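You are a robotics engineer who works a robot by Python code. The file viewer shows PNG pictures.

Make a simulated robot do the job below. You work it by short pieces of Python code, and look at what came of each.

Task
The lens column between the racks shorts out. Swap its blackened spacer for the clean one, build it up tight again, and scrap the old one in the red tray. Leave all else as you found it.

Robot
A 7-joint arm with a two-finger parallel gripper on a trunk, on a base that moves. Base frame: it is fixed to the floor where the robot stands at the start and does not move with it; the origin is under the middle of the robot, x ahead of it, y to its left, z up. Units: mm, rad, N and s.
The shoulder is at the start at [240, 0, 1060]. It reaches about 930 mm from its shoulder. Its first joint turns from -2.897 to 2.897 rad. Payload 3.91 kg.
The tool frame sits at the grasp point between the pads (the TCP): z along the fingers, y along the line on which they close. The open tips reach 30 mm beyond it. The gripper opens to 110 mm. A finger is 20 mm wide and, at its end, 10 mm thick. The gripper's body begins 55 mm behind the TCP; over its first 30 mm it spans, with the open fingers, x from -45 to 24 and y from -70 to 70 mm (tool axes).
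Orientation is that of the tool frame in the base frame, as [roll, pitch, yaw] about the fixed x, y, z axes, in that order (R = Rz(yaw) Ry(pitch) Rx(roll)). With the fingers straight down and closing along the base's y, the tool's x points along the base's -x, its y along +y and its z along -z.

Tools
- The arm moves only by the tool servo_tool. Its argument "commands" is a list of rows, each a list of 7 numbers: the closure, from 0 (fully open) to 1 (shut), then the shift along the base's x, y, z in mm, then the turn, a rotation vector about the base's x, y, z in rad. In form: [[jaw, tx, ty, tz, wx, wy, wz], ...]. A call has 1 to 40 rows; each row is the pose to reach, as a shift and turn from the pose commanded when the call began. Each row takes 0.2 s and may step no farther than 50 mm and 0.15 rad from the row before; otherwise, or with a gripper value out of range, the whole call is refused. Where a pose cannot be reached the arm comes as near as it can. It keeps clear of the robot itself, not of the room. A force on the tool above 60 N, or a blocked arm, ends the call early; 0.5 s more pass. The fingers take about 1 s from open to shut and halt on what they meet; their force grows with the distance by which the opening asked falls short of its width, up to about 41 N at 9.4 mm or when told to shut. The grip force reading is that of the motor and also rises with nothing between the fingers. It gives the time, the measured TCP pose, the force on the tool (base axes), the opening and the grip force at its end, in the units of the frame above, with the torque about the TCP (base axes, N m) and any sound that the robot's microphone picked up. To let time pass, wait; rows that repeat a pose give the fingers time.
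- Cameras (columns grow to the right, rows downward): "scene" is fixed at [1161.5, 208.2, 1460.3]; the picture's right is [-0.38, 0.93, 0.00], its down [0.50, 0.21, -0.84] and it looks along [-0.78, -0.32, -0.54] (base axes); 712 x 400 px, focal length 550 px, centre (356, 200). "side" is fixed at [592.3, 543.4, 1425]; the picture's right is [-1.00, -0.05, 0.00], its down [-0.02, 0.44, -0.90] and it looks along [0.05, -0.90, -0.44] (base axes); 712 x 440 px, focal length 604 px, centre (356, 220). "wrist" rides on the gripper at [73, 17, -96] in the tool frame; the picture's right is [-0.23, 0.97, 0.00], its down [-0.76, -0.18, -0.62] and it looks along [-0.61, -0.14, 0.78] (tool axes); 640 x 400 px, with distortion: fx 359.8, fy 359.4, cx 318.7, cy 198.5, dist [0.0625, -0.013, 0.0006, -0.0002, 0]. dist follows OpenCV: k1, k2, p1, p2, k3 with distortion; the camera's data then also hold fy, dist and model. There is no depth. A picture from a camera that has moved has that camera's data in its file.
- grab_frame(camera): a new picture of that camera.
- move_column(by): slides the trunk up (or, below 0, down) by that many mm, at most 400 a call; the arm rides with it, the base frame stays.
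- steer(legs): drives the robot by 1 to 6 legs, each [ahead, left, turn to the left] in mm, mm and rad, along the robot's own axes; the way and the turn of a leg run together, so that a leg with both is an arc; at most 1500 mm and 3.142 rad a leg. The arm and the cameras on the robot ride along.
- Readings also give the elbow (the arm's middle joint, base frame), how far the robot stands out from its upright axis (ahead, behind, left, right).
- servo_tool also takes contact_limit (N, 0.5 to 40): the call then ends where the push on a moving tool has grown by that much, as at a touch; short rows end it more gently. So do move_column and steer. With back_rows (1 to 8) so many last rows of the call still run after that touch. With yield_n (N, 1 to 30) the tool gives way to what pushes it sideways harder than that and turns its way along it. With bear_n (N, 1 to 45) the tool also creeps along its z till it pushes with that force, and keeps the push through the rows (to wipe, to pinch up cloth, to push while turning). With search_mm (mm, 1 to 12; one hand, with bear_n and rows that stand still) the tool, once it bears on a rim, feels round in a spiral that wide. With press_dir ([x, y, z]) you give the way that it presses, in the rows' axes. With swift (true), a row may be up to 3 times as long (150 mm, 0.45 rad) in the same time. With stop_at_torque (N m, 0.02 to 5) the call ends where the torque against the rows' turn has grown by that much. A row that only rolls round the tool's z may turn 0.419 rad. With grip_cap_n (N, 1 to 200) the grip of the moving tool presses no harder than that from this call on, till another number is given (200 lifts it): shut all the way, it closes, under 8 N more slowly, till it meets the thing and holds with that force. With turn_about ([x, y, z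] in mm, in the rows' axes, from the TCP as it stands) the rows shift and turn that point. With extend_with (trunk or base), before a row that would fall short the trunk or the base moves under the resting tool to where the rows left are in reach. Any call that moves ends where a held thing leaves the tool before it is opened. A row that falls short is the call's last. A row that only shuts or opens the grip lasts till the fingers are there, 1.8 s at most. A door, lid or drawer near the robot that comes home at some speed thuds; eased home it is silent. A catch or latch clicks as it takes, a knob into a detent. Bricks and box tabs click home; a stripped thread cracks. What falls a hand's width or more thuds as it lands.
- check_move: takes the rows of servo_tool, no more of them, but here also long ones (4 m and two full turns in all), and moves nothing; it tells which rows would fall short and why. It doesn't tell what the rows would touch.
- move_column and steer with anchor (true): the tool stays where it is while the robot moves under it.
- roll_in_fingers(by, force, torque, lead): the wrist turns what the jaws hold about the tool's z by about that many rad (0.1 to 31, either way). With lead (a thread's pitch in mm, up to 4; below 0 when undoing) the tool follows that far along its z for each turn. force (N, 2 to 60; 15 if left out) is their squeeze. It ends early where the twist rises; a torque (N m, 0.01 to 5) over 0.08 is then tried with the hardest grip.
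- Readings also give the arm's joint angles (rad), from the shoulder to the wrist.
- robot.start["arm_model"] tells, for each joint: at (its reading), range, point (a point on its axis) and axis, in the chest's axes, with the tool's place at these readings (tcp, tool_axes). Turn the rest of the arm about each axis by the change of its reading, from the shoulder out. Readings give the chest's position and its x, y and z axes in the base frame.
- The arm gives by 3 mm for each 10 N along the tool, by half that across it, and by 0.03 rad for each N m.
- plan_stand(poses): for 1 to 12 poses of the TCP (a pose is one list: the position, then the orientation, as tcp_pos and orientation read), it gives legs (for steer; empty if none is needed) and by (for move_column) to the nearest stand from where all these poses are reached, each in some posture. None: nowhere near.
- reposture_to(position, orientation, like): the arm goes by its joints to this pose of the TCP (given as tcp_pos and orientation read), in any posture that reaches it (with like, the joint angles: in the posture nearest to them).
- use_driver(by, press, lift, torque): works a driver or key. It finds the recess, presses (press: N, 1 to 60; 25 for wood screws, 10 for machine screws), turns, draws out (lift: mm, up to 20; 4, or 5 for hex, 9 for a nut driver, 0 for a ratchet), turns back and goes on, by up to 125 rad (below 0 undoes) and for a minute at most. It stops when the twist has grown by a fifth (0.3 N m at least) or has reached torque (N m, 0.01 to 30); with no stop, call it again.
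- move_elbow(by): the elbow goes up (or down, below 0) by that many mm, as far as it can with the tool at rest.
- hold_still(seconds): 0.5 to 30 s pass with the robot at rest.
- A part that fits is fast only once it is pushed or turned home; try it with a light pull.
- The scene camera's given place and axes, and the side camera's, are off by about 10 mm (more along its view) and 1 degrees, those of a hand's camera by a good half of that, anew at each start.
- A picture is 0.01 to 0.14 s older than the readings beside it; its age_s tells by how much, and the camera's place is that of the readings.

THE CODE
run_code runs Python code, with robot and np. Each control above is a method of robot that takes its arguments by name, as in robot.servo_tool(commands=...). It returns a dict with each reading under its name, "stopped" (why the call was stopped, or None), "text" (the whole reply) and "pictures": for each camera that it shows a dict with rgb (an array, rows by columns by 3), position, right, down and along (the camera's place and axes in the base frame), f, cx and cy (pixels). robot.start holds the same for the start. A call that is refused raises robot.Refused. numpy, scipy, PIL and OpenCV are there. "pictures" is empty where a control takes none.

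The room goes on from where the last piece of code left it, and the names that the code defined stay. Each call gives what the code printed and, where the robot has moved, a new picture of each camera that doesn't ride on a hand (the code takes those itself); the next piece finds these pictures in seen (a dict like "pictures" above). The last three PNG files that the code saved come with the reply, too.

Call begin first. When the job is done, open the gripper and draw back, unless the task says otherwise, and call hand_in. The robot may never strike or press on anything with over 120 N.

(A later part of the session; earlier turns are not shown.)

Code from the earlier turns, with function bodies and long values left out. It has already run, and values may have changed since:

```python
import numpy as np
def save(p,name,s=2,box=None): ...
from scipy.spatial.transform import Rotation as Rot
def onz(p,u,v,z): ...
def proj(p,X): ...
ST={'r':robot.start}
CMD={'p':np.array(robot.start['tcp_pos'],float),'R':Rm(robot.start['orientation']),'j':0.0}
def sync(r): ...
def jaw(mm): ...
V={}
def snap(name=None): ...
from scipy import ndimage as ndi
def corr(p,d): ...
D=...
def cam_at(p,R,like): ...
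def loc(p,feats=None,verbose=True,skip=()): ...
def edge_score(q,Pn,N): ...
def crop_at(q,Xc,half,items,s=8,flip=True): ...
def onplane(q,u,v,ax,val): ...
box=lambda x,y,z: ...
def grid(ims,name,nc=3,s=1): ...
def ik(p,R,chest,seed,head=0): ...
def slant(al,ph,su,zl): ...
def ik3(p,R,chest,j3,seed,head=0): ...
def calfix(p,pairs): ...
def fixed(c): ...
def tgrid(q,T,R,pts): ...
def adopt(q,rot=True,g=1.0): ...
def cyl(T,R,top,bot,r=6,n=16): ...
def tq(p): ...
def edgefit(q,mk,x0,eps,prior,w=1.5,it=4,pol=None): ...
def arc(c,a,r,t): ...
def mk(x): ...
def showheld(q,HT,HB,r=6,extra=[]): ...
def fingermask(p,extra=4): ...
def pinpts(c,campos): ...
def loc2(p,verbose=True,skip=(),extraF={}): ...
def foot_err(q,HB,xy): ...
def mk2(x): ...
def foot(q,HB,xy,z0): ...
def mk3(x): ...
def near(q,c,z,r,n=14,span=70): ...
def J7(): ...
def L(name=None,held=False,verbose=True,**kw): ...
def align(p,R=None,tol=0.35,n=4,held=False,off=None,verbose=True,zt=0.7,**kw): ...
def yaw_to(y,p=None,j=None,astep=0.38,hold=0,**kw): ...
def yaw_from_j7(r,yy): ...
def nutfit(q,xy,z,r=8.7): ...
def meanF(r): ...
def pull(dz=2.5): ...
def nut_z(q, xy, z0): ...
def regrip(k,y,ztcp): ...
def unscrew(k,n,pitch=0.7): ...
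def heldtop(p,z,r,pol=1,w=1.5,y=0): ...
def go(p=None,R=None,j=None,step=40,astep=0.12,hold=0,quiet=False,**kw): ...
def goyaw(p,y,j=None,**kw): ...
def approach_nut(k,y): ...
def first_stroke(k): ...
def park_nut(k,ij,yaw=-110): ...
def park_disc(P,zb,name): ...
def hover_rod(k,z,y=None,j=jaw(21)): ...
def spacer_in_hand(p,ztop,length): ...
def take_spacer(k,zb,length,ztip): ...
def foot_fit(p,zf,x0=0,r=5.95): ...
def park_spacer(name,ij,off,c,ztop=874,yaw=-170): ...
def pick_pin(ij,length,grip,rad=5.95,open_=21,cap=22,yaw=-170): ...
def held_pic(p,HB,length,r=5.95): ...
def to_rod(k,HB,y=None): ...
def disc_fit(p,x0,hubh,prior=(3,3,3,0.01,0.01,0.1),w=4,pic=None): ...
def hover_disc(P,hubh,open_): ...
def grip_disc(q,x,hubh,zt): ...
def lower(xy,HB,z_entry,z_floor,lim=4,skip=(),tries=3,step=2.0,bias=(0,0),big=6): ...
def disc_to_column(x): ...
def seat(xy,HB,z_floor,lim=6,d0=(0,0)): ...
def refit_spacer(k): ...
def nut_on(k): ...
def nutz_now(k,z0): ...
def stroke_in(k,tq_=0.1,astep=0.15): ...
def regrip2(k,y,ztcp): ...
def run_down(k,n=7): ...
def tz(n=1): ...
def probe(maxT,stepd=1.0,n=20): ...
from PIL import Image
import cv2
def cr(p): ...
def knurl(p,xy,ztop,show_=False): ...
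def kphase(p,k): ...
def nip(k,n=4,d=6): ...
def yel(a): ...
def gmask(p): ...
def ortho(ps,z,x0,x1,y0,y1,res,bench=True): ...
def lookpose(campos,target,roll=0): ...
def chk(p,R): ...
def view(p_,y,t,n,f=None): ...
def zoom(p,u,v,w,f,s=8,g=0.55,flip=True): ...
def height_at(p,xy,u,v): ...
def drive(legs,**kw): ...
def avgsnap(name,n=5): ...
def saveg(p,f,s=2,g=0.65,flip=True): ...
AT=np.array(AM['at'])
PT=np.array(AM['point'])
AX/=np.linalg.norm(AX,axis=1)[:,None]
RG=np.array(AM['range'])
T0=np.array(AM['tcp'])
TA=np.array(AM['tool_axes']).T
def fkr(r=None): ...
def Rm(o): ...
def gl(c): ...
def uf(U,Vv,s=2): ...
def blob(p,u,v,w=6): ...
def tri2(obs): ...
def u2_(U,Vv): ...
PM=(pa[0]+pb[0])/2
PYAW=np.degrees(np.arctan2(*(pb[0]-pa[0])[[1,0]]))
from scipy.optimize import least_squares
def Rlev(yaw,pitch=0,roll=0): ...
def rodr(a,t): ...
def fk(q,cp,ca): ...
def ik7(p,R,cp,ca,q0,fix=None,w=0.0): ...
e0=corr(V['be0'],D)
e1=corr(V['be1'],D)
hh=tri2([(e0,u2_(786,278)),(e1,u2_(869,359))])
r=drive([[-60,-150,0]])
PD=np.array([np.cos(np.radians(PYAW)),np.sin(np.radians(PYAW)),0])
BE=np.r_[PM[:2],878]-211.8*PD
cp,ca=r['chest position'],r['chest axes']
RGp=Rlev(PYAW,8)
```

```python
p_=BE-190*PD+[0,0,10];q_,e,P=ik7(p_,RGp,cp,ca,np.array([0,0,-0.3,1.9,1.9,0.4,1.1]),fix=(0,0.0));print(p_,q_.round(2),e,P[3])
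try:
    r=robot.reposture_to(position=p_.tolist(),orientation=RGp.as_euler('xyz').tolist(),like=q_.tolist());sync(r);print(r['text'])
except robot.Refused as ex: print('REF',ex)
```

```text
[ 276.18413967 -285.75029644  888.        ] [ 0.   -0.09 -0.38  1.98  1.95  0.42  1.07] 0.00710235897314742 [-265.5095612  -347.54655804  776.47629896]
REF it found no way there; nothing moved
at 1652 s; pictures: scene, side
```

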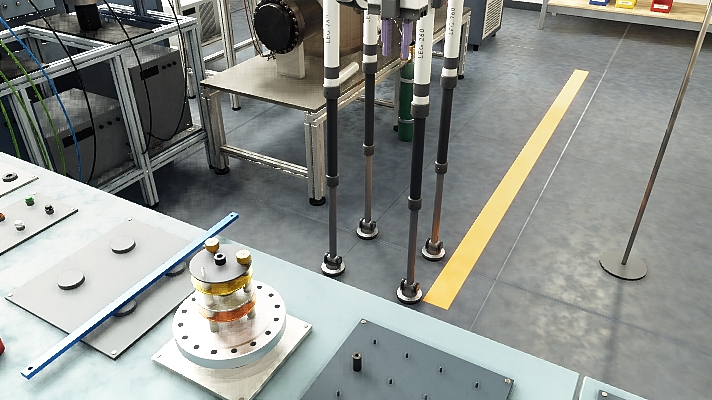

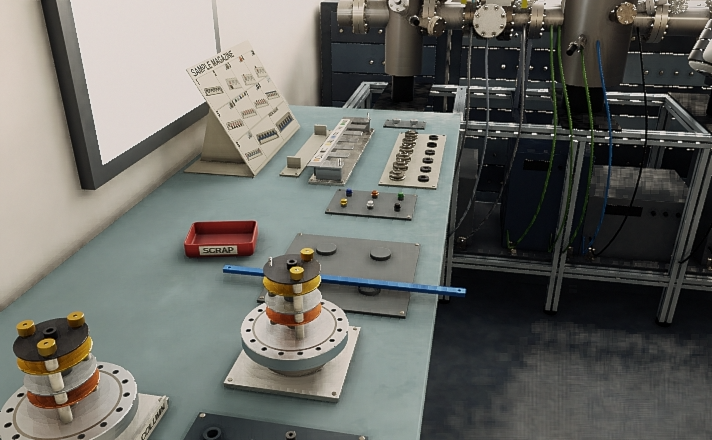

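```python
def jpath(q1,n):
    r=ST['r'];q0=np.array(r['joint angles']);return [q0+(q1-q0)*i/n for i in range(1,n+1)]
def jgo(q1,n=6,check=None):
    for qq in jpath(np.array(q1),n):
        r=ST['r'];P,A,t,M=fk(qq,r['chest position'],r['chest axes'])
        try: r=robot.reposture_to(position=t.tolist(),orientation=Rot.from_matrix(M).as_euler('xyz').tolist(),like=qq.tolist())
        except robot.Refused as ex: print('REF',ex,qq.round(2));return False
        sync(r);print(r['tcp_pos'],r['joint angles'],'chest z',r['chest position'][2],r['stopped'])
        if r['stopped']: return False
    return True
QG=q_.copy()
for qq in jpath(QG,8):
    P,A,t,M=fk(qq,cp,ca);print(qq.round(2),'tcp',t.round(0),'wrist',P[5].round(0),'elbow',P[3].round(0))
```

```text
[ 0.3   1.61 -1.15  1.93 -0.8   1.58 -1.16] tcp [  -2.  -80. 1144.] wrist [ 109. -142. 1304.] elbow [  73. -475. 1166.]
[ 0.26  1.37 -1.04  1.94 -0.41  1.41 -0.84] tcp [ -55.  -79. 1226.] wrist [ 127. -159. 1275.] elbow [  74. -460. 1082.]
[ 0.22  1.12 -0.93  1.95 -0.02  1.25 -0.53] tcp [ -35. -123. 1312.] wrist [ 146. -176. 1232.] elbow [  57. -440. 1001.]
[ 0.17  0.88 -0.82  1.95  0.38  1.08 -0.21] tcp [  51. -190. 1349.] wrist [ 160. -194. 1176.] elbow [  20. -417.  928.]
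[ 0.13  0.64 -0.71  1.96  0.77  0.92  0.11] tcp [ 164. -252. 1307.] wrist [ 165. -211. 1106.] elbow [ -34. -394.  865.]
[ 0.09  0.4  -0.6   1.97  1.16  0.75  0.43] tcp [ 258. -288. 1192.] wrist [ 154. -226. 1026.] elbow [-102. -373.  817.]
[ 0.04  0.16 -0.49  1.97  1.56  0.59  0.75] tcp [ 297. -296. 1039.] wrist [ 125. -241.  942.] elbow [-180. -357.  787.]
[ 0.   -0.09 -0.38  1.98  1.95  0.42  1.07] tcp [ 276. -286.  888.] wrist [  75. -258.  859.] elbow [-266. -348.  776.]
at 1652 s; pictures: none, as the robot has not moved
```

```python
ok=jgo(QG,8);print(ok);print(ST['r']['text'])
```

```text
[-2.1, -81.1, 1145.1] [0.302, 1.611, -1.159, 1.934, -0.801, 1.578, -1.168] chest z 1139.9 None
[-54.3, -79.7, 1227.0] [0.463, 2.166, -1.6, 1.937, -2.787, -1.391, 1.466] chest z 1136.5 None
[-35.3, -122.7, 1311.8] [0.468, 2.098, -1.681, 1.948, 0.852, 1.684, -1.438] chest z 1136.5 None
REF it found no way there; nothing moved [ 0.17  0.88 -0.82  1.95  0.38  1.08 -0.21]
False
clock: 1663.9
tcp_pos: [-35.3, -122.7, 1311.8]
orientation: [-0.725, -1.022, 0.515]
contact_force: [-0.4, -0.7, 0.7]
ft_torque: [-0.01, -0.01, 0.05]
opening: 30.6
gripper_force: 0.0
joint angles: [0.468, 2.098, -1.681, 1.948, 0.852, 1.684, -1.438]
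elbow: [13.9, -503.1, 1313.1]
trunk travel left (down, up): [-652.0, 31.0]
robot x, y, heading: [-505.0, -332.8, -0.106]
stands out: [682.0, 340.0, 340.0, 340.0]
chest position: [-369.0, -348.6, 1136.5]
chest axes: [[0.9939, -0.1104, 0.0], [0.1104, 0.9939, 0.0], [0.0, 0.0, 1.0]]
at 1664 s; pictures: scene, side
```

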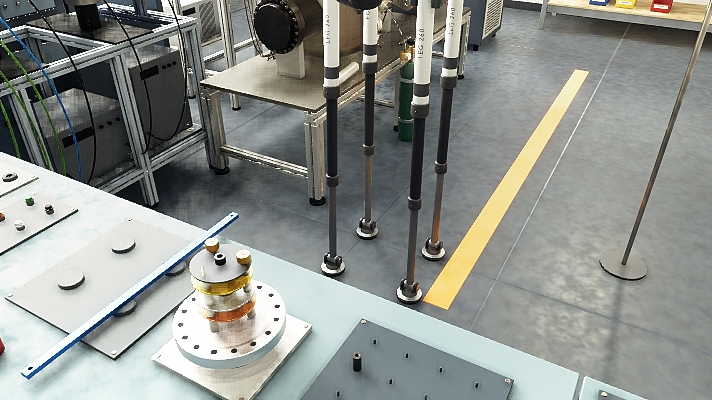

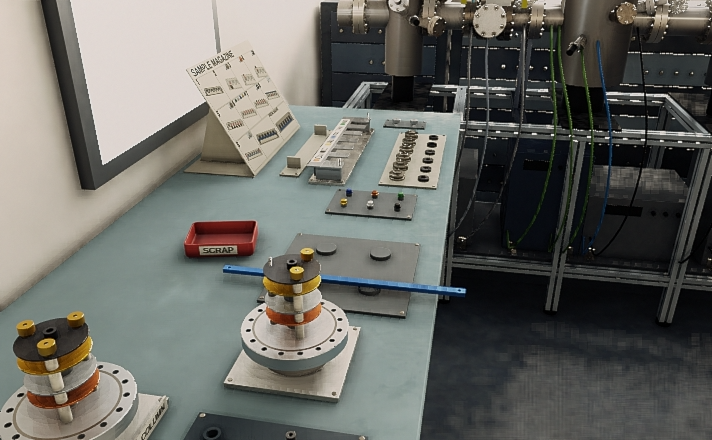

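```python
def tryrep(p_,R,like=None):
    kw={} if like is None else dict(like=[float(x) for x in like])
    try: r=robot.reposture_to(position=[float(x) for x in p_],orientation=R.as_euler('xyz').tolist(),**kw)
    except robot.Refused as ex: print('REF',ex);return None
    sync(r);print(r['tcp_pos'],r['joint angles'],'elbow',r['elbow'],'chest z',r['chest position'][2],r['stopped']);return r
r=ST['r'];cp,ca=r['chest position'],r['chest axes']
for z in(1100,1000,1200):
    p_=np.array([300,-240,z]);q_,e,P=ik7(p_,Rlev(PYAW,0),cp,ca,np.array([0.2,0.6,-0.8,1.7,2.0,0.6,1.2]),fix=(0,0.2));print(q_.round(2),round(e,2))
    if tryrep(p_,Rlev(PYAW,0),q_): break
```

```text
[ 0.2   0.53 -0.8   2.18  2.6   1.26  0.61] 0.0
solution.py:74: UserWarning: Gimbal lock detected. Setting third angle to zero since it is not possible to uniquely determine all angles.
[300.1, -239.8, 1100.6] [-1.574, 1.646, 1.719, 2.175, 0.271, -0.592, 1.272] elbow [-190.9, -6.2, 1159.1] chest z 1137.6 None
at 1672 s; pictures: scene, side
```

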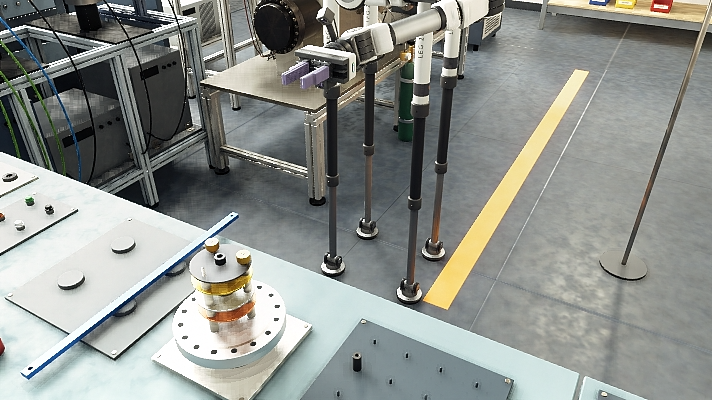

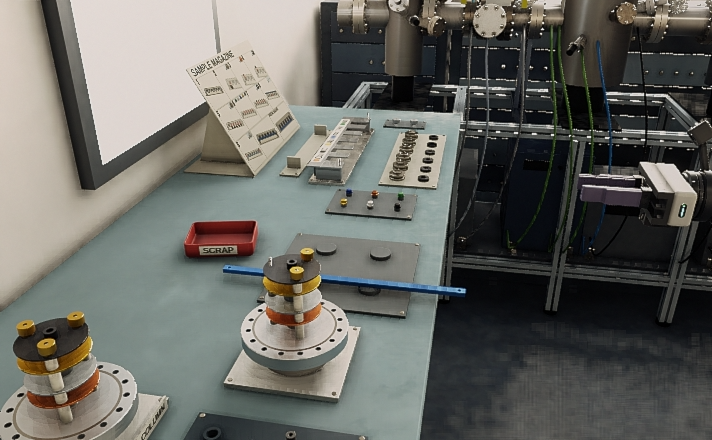

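```python
import warnings;warnings.filterwarnings('ignore')
def st(r=None):
    r=r or ST['r'];P,A,t,M=fkr(r);print('tcp',r['tcp_pos'],'q',np.round(r['joint angles'],2),'elbow',P[3].round(0),'wrist',P[5].round(0),'chest z',r['chest position'][2],r['stopped'] or '',[l[:110] for l in r['text'].split('\n') if 'reach' in l] or '')
r=go([330,-290,900],RGp,step=25,hold=1,quiet=True);st()
r=robot.move_elbow(by=-150);sync(r);st()
r=go([330,-290,900],RGp,hold=5,quiet=True);st()
r=go([360,-294,900],RGp,step=5,hold=2,quiet=True);st()
```

```text
tcp [331.1, -290.8, 900.0] q [-1.48  0.97  1.89  1.85  1.12 -0.52  1.13] elbow [-178.  -83.  926.] wrist [ 130. -264.  871.] chest z 1137.7  
tcp [331.4, -290.6, 900.1] q [-1.61  0.45  1.58  1.85  0.04 -0.12  2.65] elbow [-222. -209.  813.] wrist [ 131. -264.  871.] chest z 1137.6  ['out of reach, approached as far as the arm can: row 1']
tcp [329.6, -288.8, 900.3] q [-1.62  0.45  1.58  1.86  0.04 -0.12  2.64] elbow [-224. -208.  813.] wrist [ 129. -263.  871.] chest z 1137.6  
tcp [358.4, -294.1, 897.4] q [-1.44  0.45  1.42  1.76  0.07 -0.11  2.62] elbow [-195. -213.  816.] wrist [ 158. -267.  870.] chest z 1137.6
at 1680 s; pictures: scene, side
```

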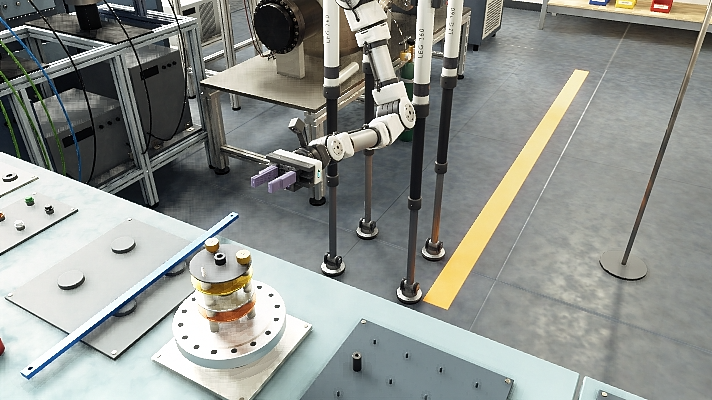

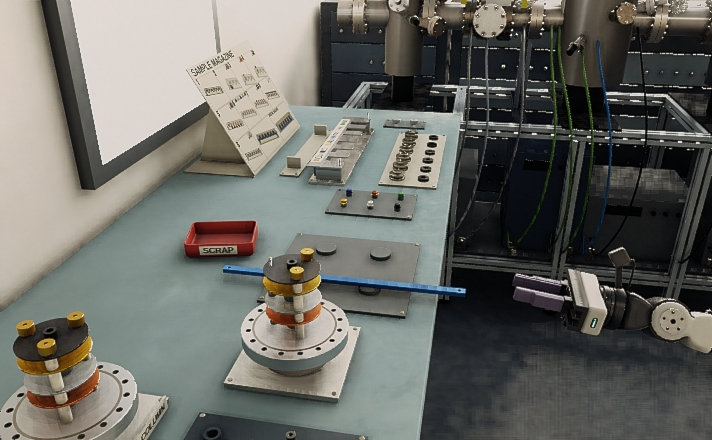

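```python
def avgfix(c,n=4):
    p=fixed(c);p['rgb']=np.mean([robot.grab_frame(camera=c)['pictures'][c]['rgb'].astype(float) for i in range(n)],0).round().astype(np.uint8);return p
def profile(box,f,s=8):
    p=avgfix('side');r=ST['r'];P,A,t,M=fkr(r);t=np.array(r['tcp_pos']);x0,y0,x1,y1=box
    im=cv2.resize((255*(p['rgb'][y0:y1,x0:x1]/255)**0.6).astype(np.uint8),None,fx=s,fy=s,interpolation=cv2.INTER_CUBIC)
    def px(X): uv=proj(p,X);return (int((uv[0]-x0+0.5)*s),int((uv[1]-y0+0.5)*s))
    for xx in(-75,-50,-25,0,25,50,75,100,125):
        cv2.line(im,px(t+M@[xx,0,40]),px(t+M@[xx,0,-330]),(255,0,0) if xx else (0,255,0),1);cv2.putText(im,str(xx),px(t+M@[xx,0,60]),0,0.7,(255,255,0),2)
    for zz in range(0,-330,-50): cv2.line(im,px(t+M@[-75,0,zz]),px(t+M@[125,0,zz]),(255,0,0),1)
    cv2.circle(im,px(t+M@[73,17,-96]),6,(0,255,255),2);cv2.circle(im,px(t+M@[0,0,-205]),6,(0,255,255),2)
    Image.fromarray(im).save(f);print('view dir in tool',(M.T@(t+M@[0,0,-100]-p['position'])/np.linalg.norm(t+M@[0,0,-100]-p['position'])).round(2))
profile((490,220,712,380),'a.png')
```

```text
view dir in tool [-0.48  0.83 -0.28]
at 1680 s; pictures: a.png
```

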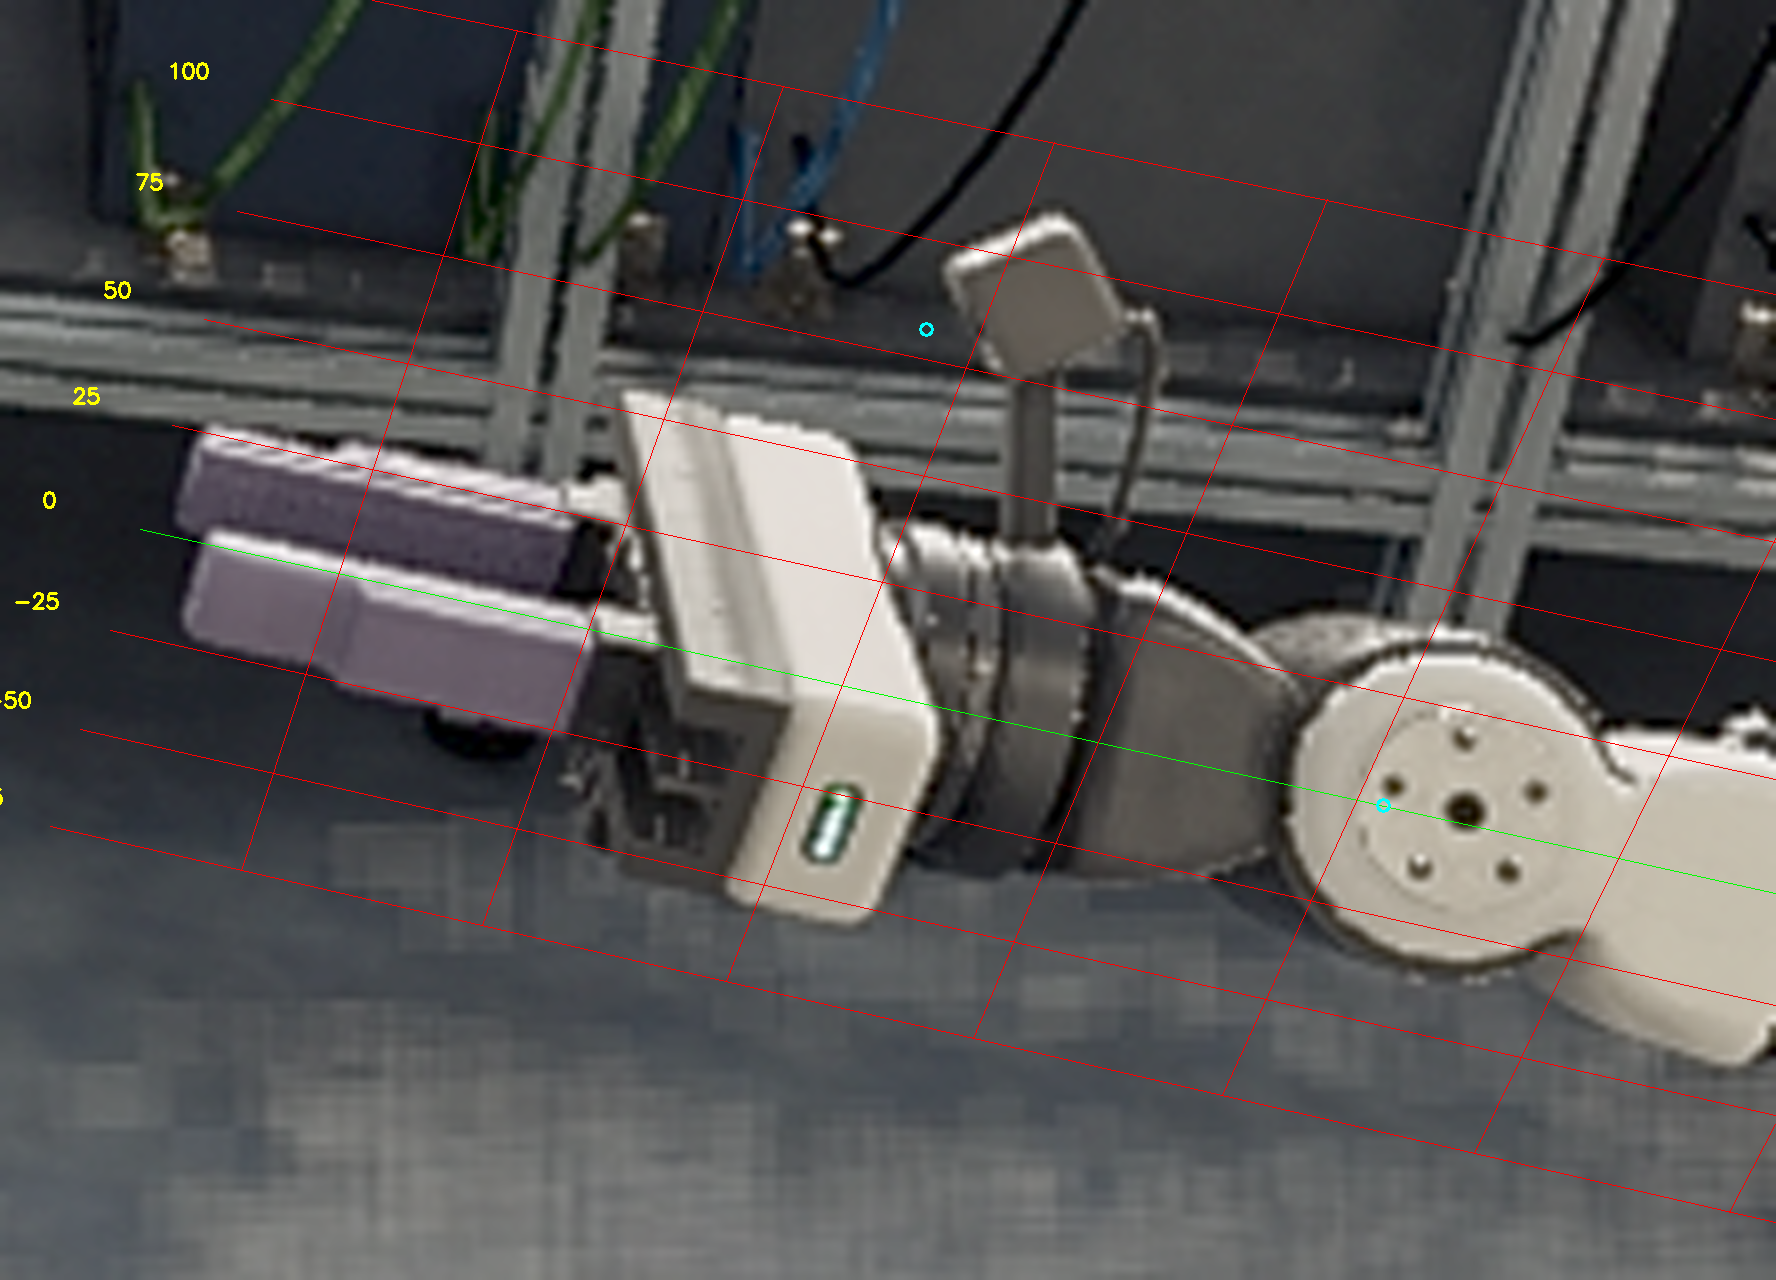

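```python
def jrows(q1,n,hold=1):
    """follow a joint-space line by Cartesian rows"""
    r=ST['r'];q0=np.array(r['joint angles']);_,_,t0,M0=fk(q0,r['chest position'],r['chest axes']);rows=[]
    for i in range(1,n+1):
        _,_,t,M=fk(q0+(np.array(q1)-q0)*i/n,r['chest position'],r['chest axes']);rows.append([CMD['j'],*(t-t0),*Rot.from_matrix(M@M0.T).as_rotvec()])
    rows=[[float(x) for x in w] for w in rows+[rows[-1]]*hold];r=robot.servo_tool(commands=rows);sync(r);st();return r
q1=np.array(ST['r']['joint angles']);q1[5]=0.3;jrows(q1,8)
r=ST['r'];qg,e,P=ik7(BE-100*PD+[0,0,10],Rlev(PYAW,5),r['chest position'],r['chest axes'],np.array([-0.3,0.1,0,1.7,1.9,0.4,1.1]),fix=(0,-0.3));print(qg.round(2),e)
for qq in jpath(qg,5): print(fk(qq,r['chest position'],r['chest axes'])[2].round(0))
```

```text
tcp [326.3, -330.2, 966.7] q [-1.44  0.44  1.41  1.77  0.1   0.29  2.6 ] elbow [-196. -217.  814.] wrist [ 157. -267.  871.] chest z 1137.6  
[-0.3   0.15 -0.02  1.75  2.15  0.42  0.92] 0.002545372320296565
[ 339. -344. 1003.]
[ 350. -350. 1011.]
[ 361. -345.  992.]
[ 369. -329.  949.]
[ 365. -298.  888.]
at 1682 s; pictures: scene, side
```

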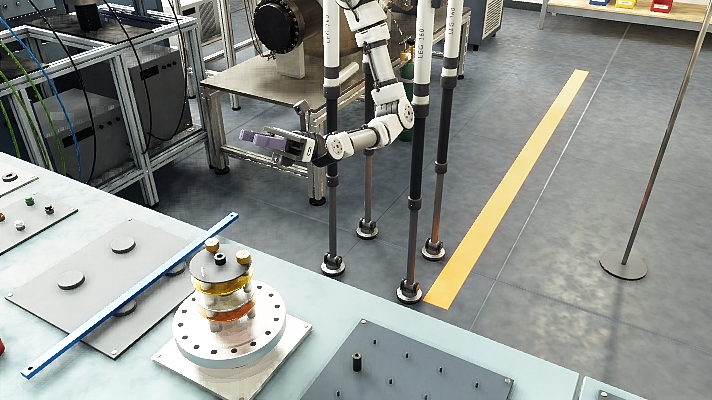

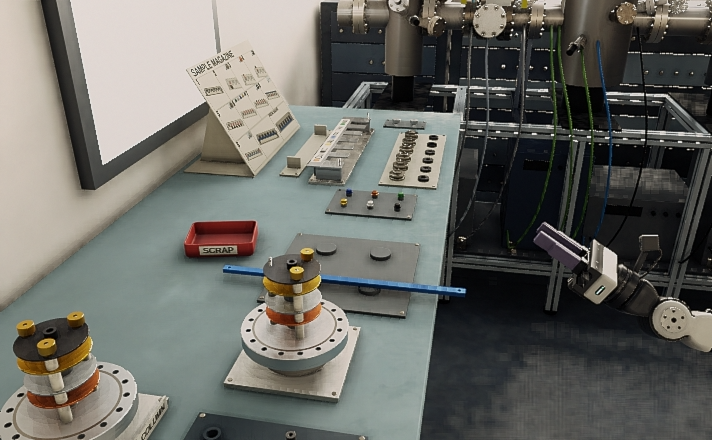

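```python
r=robot.move_elbow(by=-30);sync(r);st()
r=ST['r'];qg,e,P=ik7(BE-100*PD+[0,0,10],Rlev(PYAW,5),r['chest position'],r['chest axes'],np.array([-0.3,0.1,0,1.7,1.9,0.4,1.1]),fix=(0,r['joint angles'][0]));print(qg.round(2),e)
if e<1 and qg[5]>0.15:
    jrows(qg,14);r=go(BE-100*PD+[0,0,10],Rlev(PYAW,5),j=jaw(40),hold=3,quiet=True);st();save(snap('be2'),'a.png',2)
```

```text
tcp [326.5, -330.0, 967.2] q [-1.04  0.19  0.8   1.77  0.96  0.44  1.92] elbow [-193. -304.  788.] wrist [ 157. -268.  871.] chest z 1137.3  
[-1.04  0.21  0.82  1.75  2.25  0.3   0.69] 0.00036715238962083016
tcp [366.1, -297.5, 888.9] q [-1.04  0.22  0.83  1.75  2.24  0.31  0.7 ] elbow [-188. -297.  791.] wrist [ 164. -268.  872.] chest z 1137.7  
tcp [364.4, -296.2, 887.1] q [-1.03  0.21  0.82  1.75  2.26  0.31  0.68] elbow [-189. -300.  790.] wrist [ 162. -271.  870.] chest z 1137.6
at 1688 s; pictures: scene, side, a.png
```

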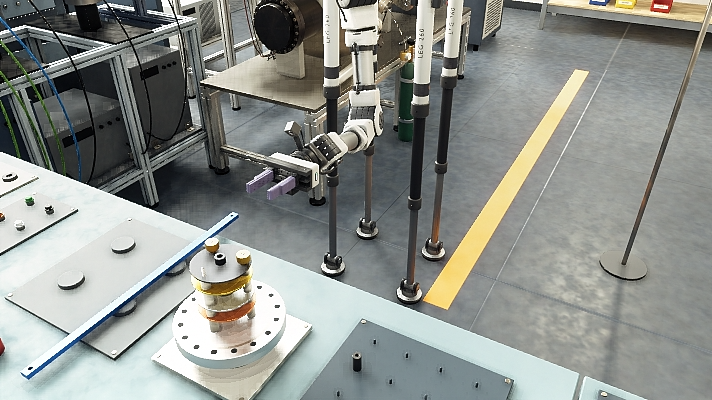

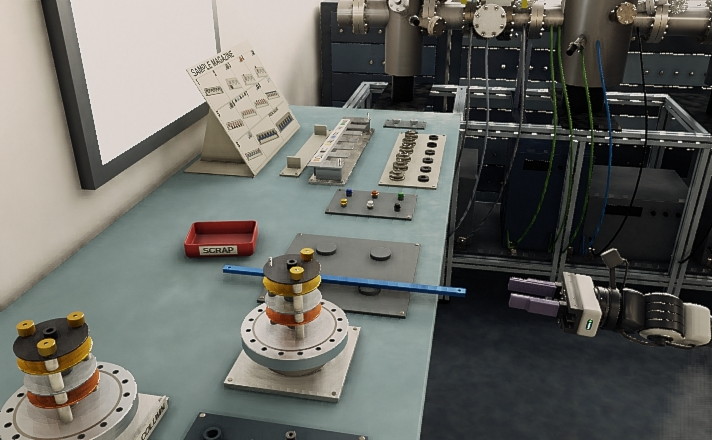

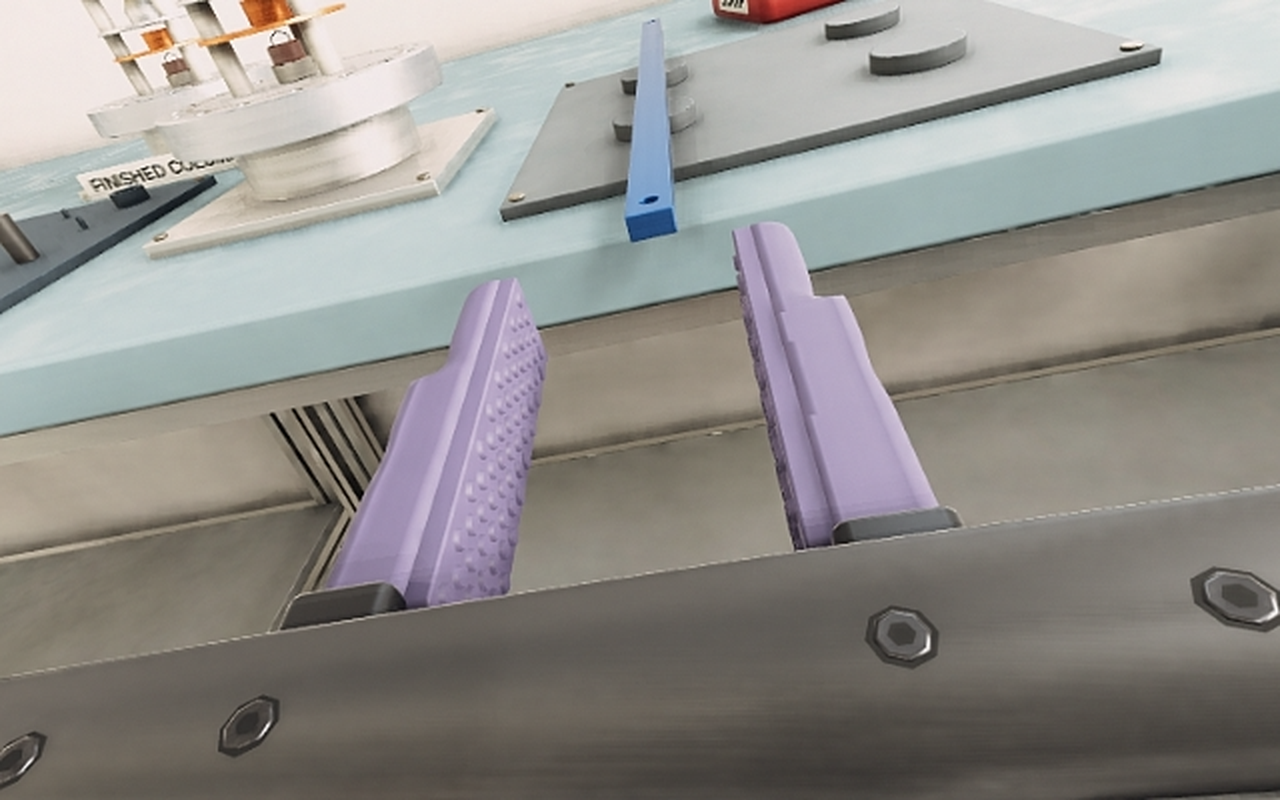

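```python
c=corr(V['be2'],D);print('hole',onz(c,*u2_(650,200),882),'end top mid',onz(c,*u2_(650,210),882),tri2([(c,u2_(650,200)),(e0,u2_(786,278)),(e1,u2_(869,359))]))
RG5=Rlev(PYAW,5)
r=go(BE-45*PD,RG5,step=10,hold=2,quiet=True);st();save(snap('be3'),'a.png',2)
r=go(BE+25*PD,RG5,step=4,hold=2,contact_limit=4,quiet=True);st();save(snap('be4'),'b.png',2)
```

```text
hole [ 472.5 -313.4  882. ] end top mid [ 463.9 -312.3  882. ] (array([ 473.2, -312.9,  881.4]), [array([-0.8,  0.8]), array([-1.7, -0.7]), array([0. , 1.4])])
tcp [418.7, -306.5, 877.8] q [-0.86  0.36  0.76  1.55  2.29  0.18  0.58] elbow [-141. -277.  810.] wrist [ 217. -280.  861.] chest z 1137.7  
tcp [488.9, -315.6, 876.2] q [-0.7   0.58  0.75  1.25  2.22  0.04  0.54] elbow [ -74. -260.  850.] wrist [ 287. -289.  860.] chest z 1137.6
at 1694 s; pictures: scene, side, a.png, b.png
```

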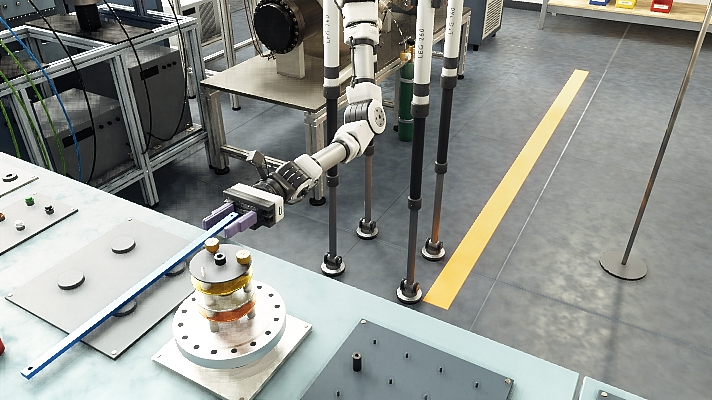

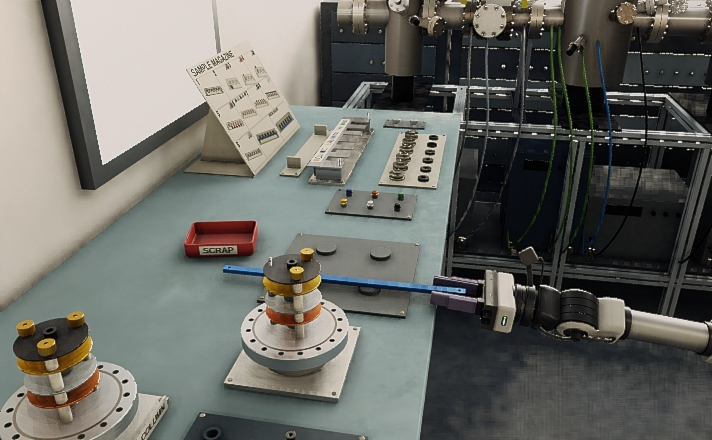

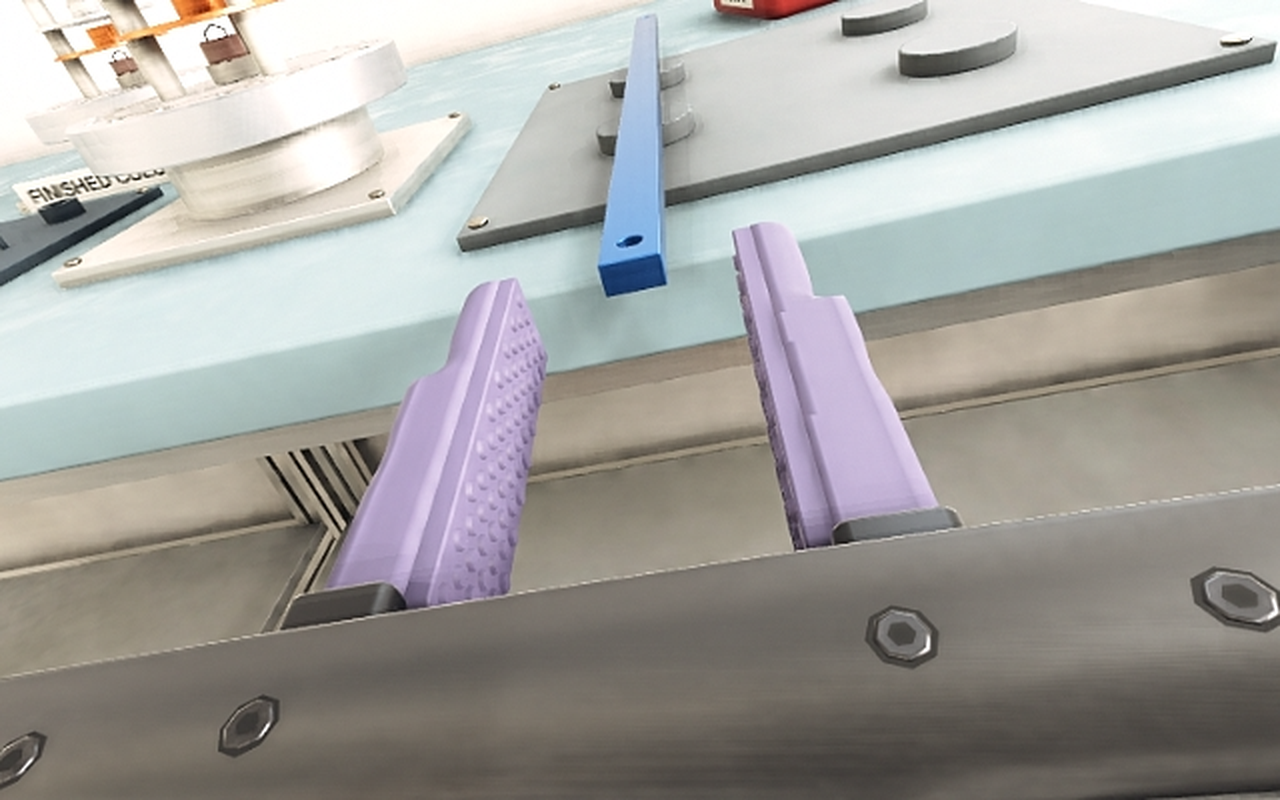

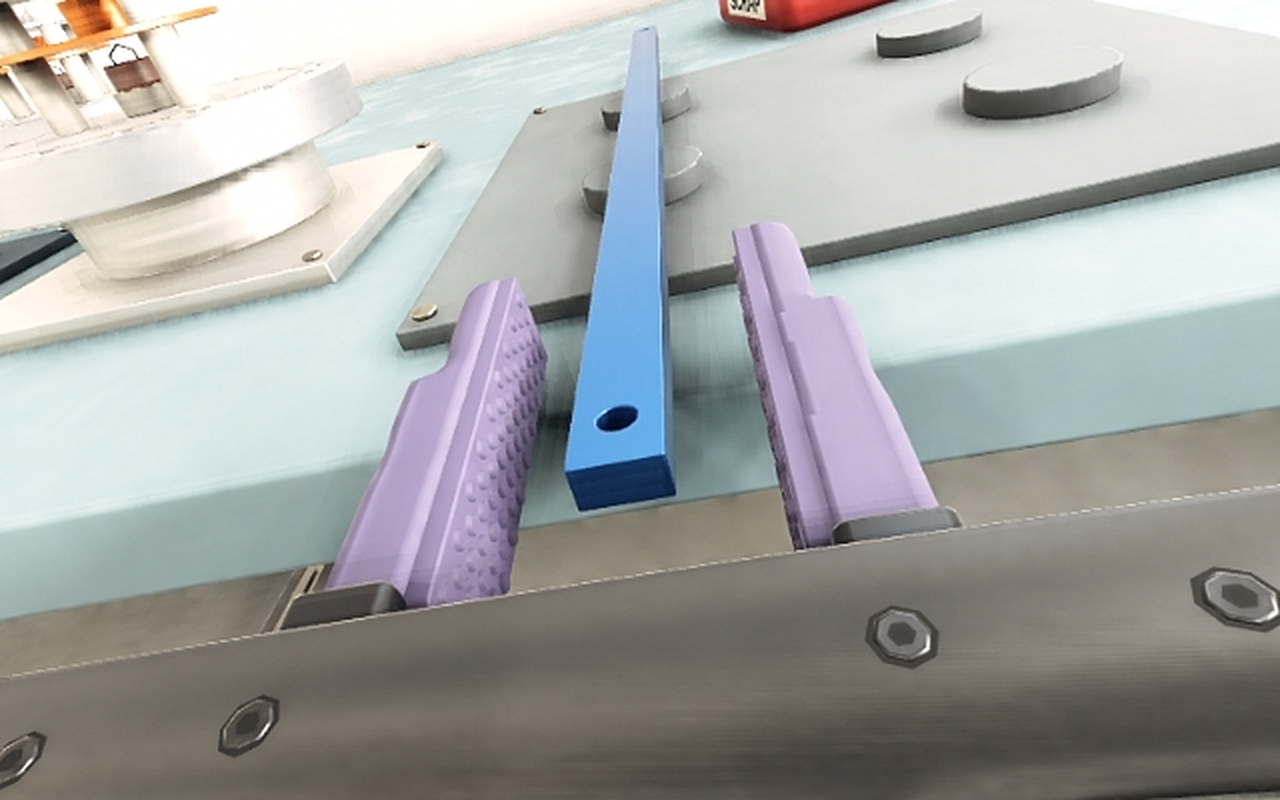

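```python
def bartip(p):
    a=p['rgb'].astype(float);m=(a[...,2]>a[...,0]*1.25+8)&(a[...,2]>a[...,1]*1.08);m[:,:290]=False;m[:,350:]=False;m[130:]=False
    lab,n=ndi.label(m);k=np.bincount(lab[90:120].ravel())[1:].argmax()+1;vs,us=np.nonzero(lab==k);v0=vs.min();return round(float(us[vs<=v0+2].mean()),1),int(v0)
r=go(j=1,hold=7,grip_cap_n=200);print(bartip(snap()))
GRIP=dict(p=np.array(r['tcp_pos']),R=Rm(r['orientation']),cmd=CMD['p'].copy())
r=go(CMD['p']+[0,0,20],step=2.5,hold=2);st()
for i in range(4):
    p=snap('bh');print(bartip(p),robot.hold_still(seconds=4)['ft_torque'])
save(p,'a.png',2)
```

```text
t 1696.2 p [488.9, -315.5, 876.0] o [0.058, -1.479, 2.95] F [0.4, 1.6, 0.3] T [0.0, -0.05, 0.09] open 13.8 gf 41.2 stop None
(322.9, 53)
t 1699.0 p [488.1, -315.2, 896.0] o [0.074, -1.488, 2.933] F [-0.6, 0.4, -1.2] T [0.04, 0.25, 0.0] open 13.8 gf 41.3 stop None
tcp [488.1, -315.2, 896.0] q [-0.63  0.55  0.6   1.3   2.29  0.12  0.53] elbow [ -74. -274.  845.] wrist [ 286. -289.  880.] chest z 1137.6  
(323.9, 52) [0.03, 0.25, 0.02]
(322.5, 53) [0.07, 0.2, -0.01]
(325.1, 51) [0.03, 0.23, -0.02]
(324.7, 51) [0.02, 0.25, 0.0]
at 1715 s; pictures: scene, side, a.png
```

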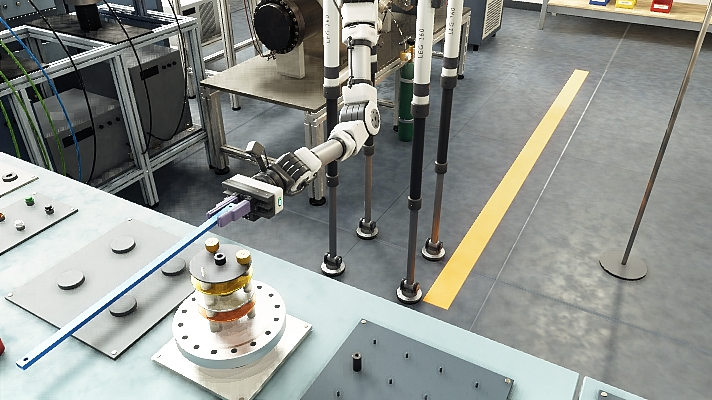

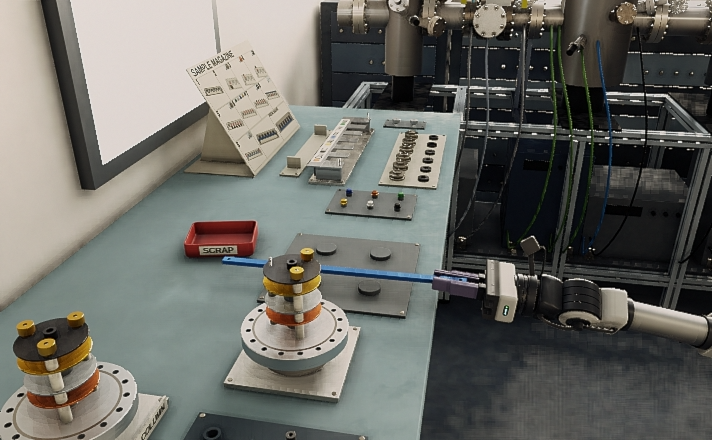

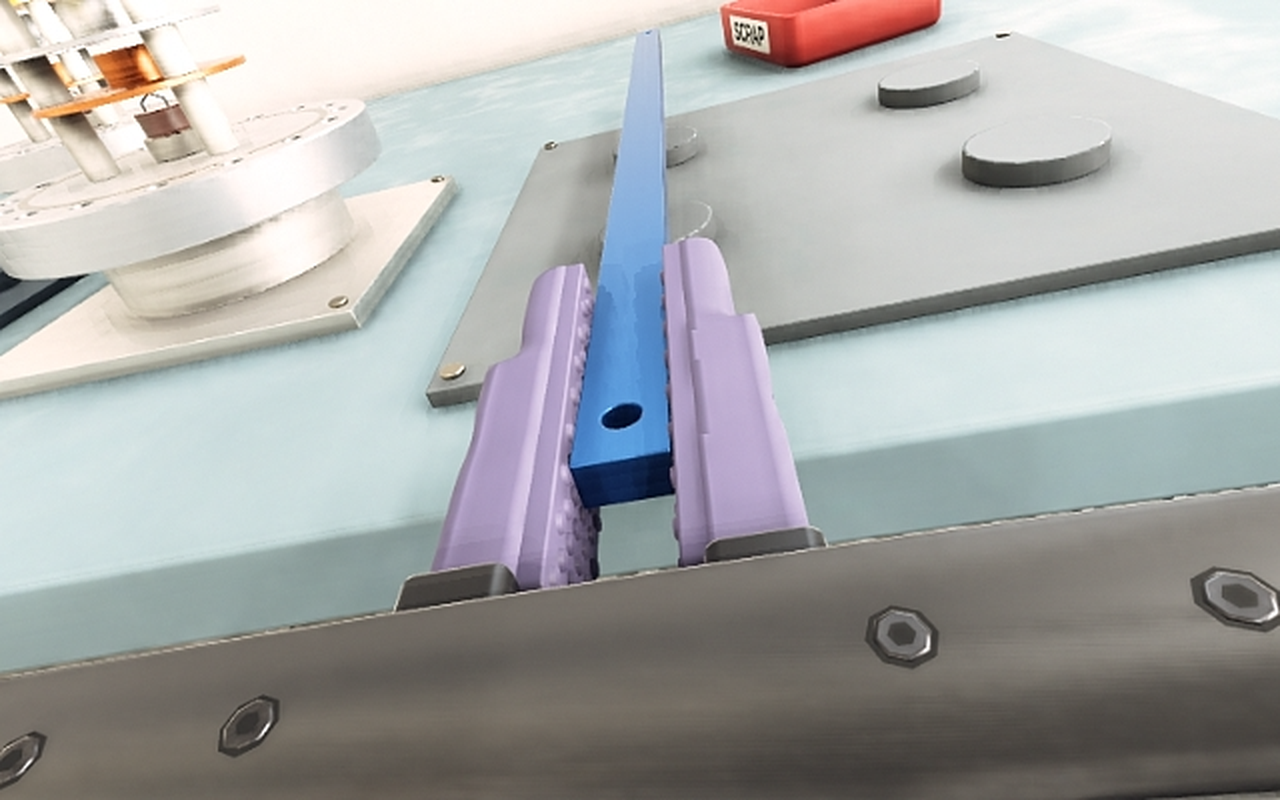

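```python
HT=GRIP['R'].inv().apply(BE+423.6*PD-GRIP['p']);print('tip in tool',HT.round(1))
def tip(r=None):
    r=r or ST['r'];return np.array(r['tcp_pos'])+Rm(r['orientation']).apply(HT)
r=go(CMD['p']+[0,0,25],step=10,quiet=True);r=go(CMD['p']-110*PD,step=12,hold=1,quiet=True);st();assert not r['stopped']
for l in([-350,0,0],[0,230,0],[0,0,np.radians(-50)]):
    r=drive([l]);print('  tip',tip().round(0),r['opening']);assert not r['stopped']
save(snap('bt'),'a.png',2)
```

```text
tip in tool [-34.5   0.4 397.3]
tcp [378.9, -300.5, 922.6] q [-0.72  0.23  0.48  1.78  2.4   0.4   0.56] elbow [-165. -310.  794.] wrist [ 177. -275.  907.] chest z 1137.4  
base [-857.3, -294.9, -0.1] tcp [30.6, -253.4, 923.3] elbow [-514.8, -270.8, 793.0] stop None
  tip [ 426. -303.  921.] 13.8
base [-841.0, -150.3, -0.095] tcp [44.1, -108.0, 921.2] elbow [-498.9, -121.2, 793.9] stop stopped in leg 1: the robot was blocked (the scanner: something stands in the base's way); the commanded pose is now the measured one
  tip [ 440. -158.  919.] 13.8
Traceback (most recent call last):
  File "code167", line 6, in <module>
    r=drive([l]);print('  tip',tip().round(0),r['opening']);assert not r['stopped']
                                                                   ^^^^^^^^^^^^^^^^
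AssertionError
at 1727 s; pictures: scene, side
```

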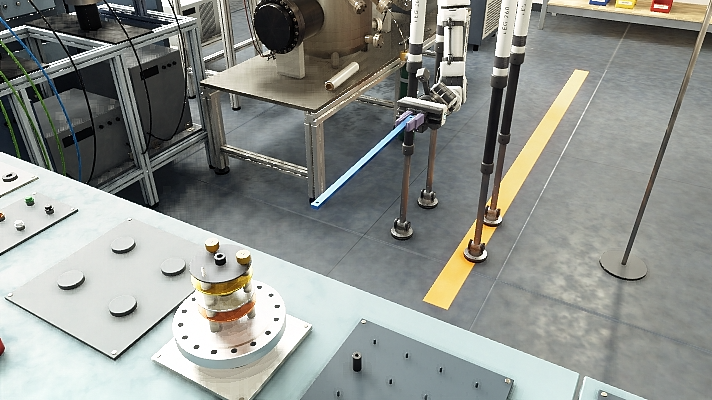

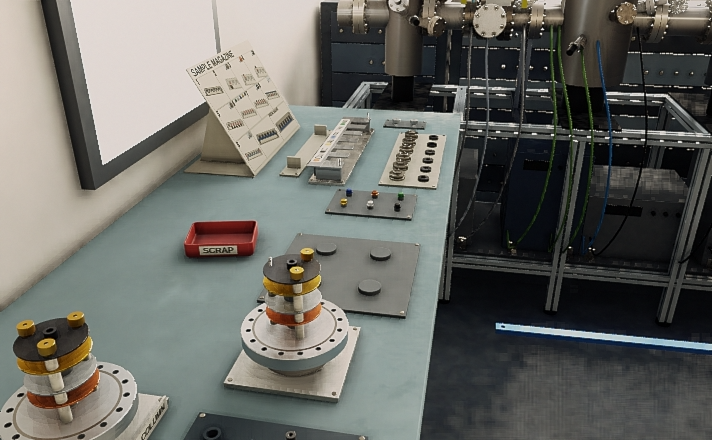

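```python
def leg_to(x,y,h):
    bx,by,bh=ST['r']['robot x, y, heading'];dh=np.radians(h)-bh;d=np.array([x-bx,y-by]);m=bh+dh/2
    k=1 if abs(dh)<1e-3 else (dh/2)/np.sin(dh/2)
    return [k*(d[0]*np.cos(m)+d[1]*np.sin(m)),k*(-d[0]*np.sin(m)+d[1]*np.cos(m)),dh]
def drive_to(x,y,h,**kw):
    r=drive([leg_to(x,y,h)],**kw);print('  tip',tip().round(0),r['opening']);return r
for w in((-830,-170,-50),(-500,-130,-65),(-500,-130,-80),(-230,-80,-80),(-230,-80,-96.6)):
    r=drive_to(*w)
    if r['stopped']: break
save(snap('bt'),'a.png',2)
```

```text
base [-830.4, -166.6, -0.821] tcp [-135.4, -718.2, 919.0] elbow [-554.7, -370.8, 793.7] stop stopped in leg 1: the robot was blocked (the scanner: something stands in the base's way); the commanded pose is now the measured one
  tip [  129. -1017.   917.] 13.8
at 1734 s; pictures: scene, side, a.png
```

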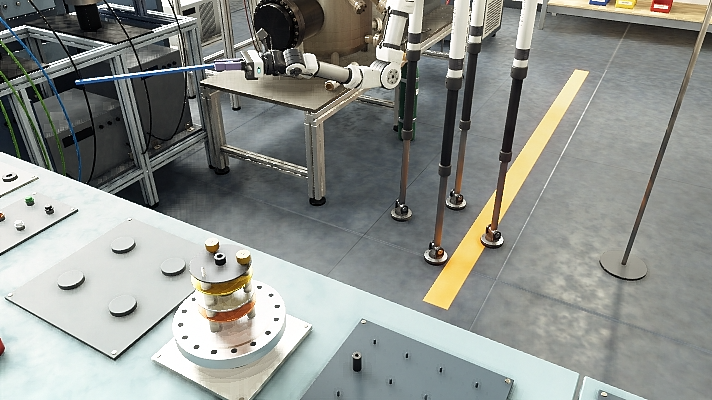

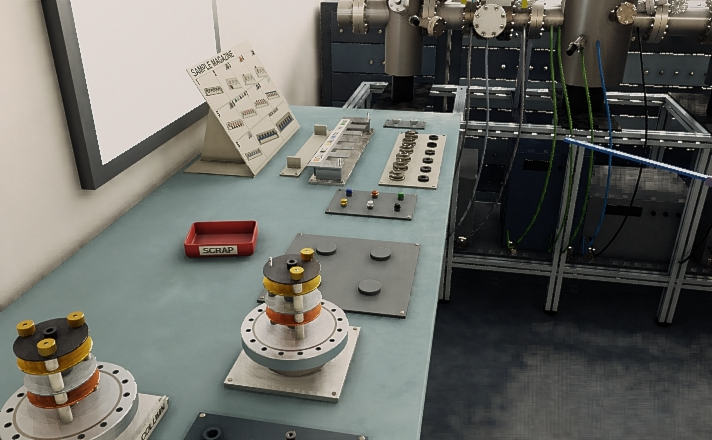

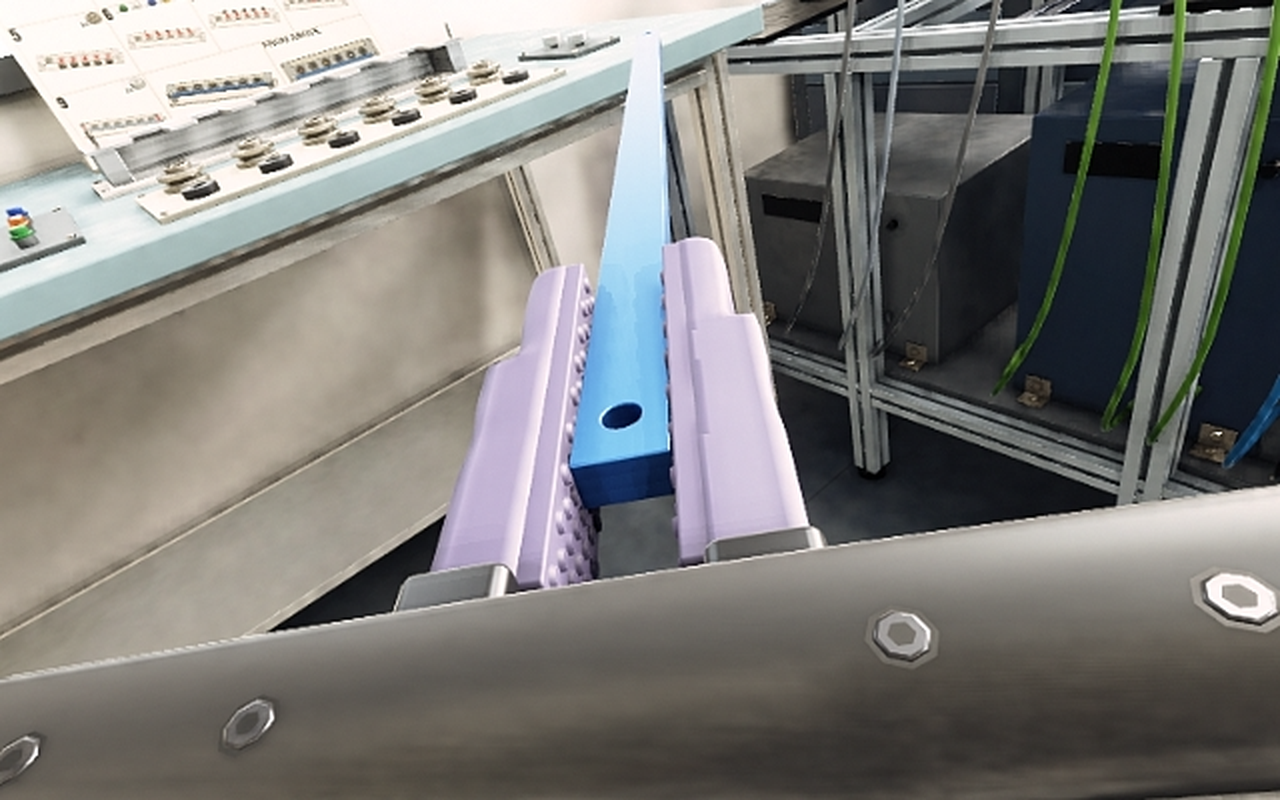

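```python
for w in((-600,-230,-47),(-450,-170,-62),(-400,-130,-80),(-230,-80,-80),(-230,-80,-96.6)):
    r=drive_to(*w)
    if r['stopped']: break
save(snap('bt'),'a.png',2)
```

```text
base [-601.3, -234.6, -0.82] tcp [97.6, -783.2, 919.5] elbow [-325.4, -435.2, 794.0] stop None
  tip [  362. -1081.   918.] 13.8
base [-449.0, -171.8, -1.084] tcp [79.7, -882.3, 918.6] elbow [-232.8, -436.3, 800.1] stop None
  tip [  258. -1239.   916.] 13.8
base [-399.2, -131.0, -1.392] tcp [-114.7, -967.5, 917.2] elbow [-281.4, -447.0, 793.4] stop None
  tip [  -55. -1362.   915.] 13.8
base [-232.7, -76.7, -1.403] tcp [48.9, -920.2, 916.6] elbow [-113.0, -396.2, 795.0] stop None
  tip [  105. -1315.   914.] 13.8
base [-227.0, -79.4, -1.681] tcp [-193.4, -966.8, 915.9] elbow [-199.0, -419.1, 796.3] stop None
  tip [ -249. -1362.   914.] 13.8
at 1743 s; pictures: scene, side, a.png
```

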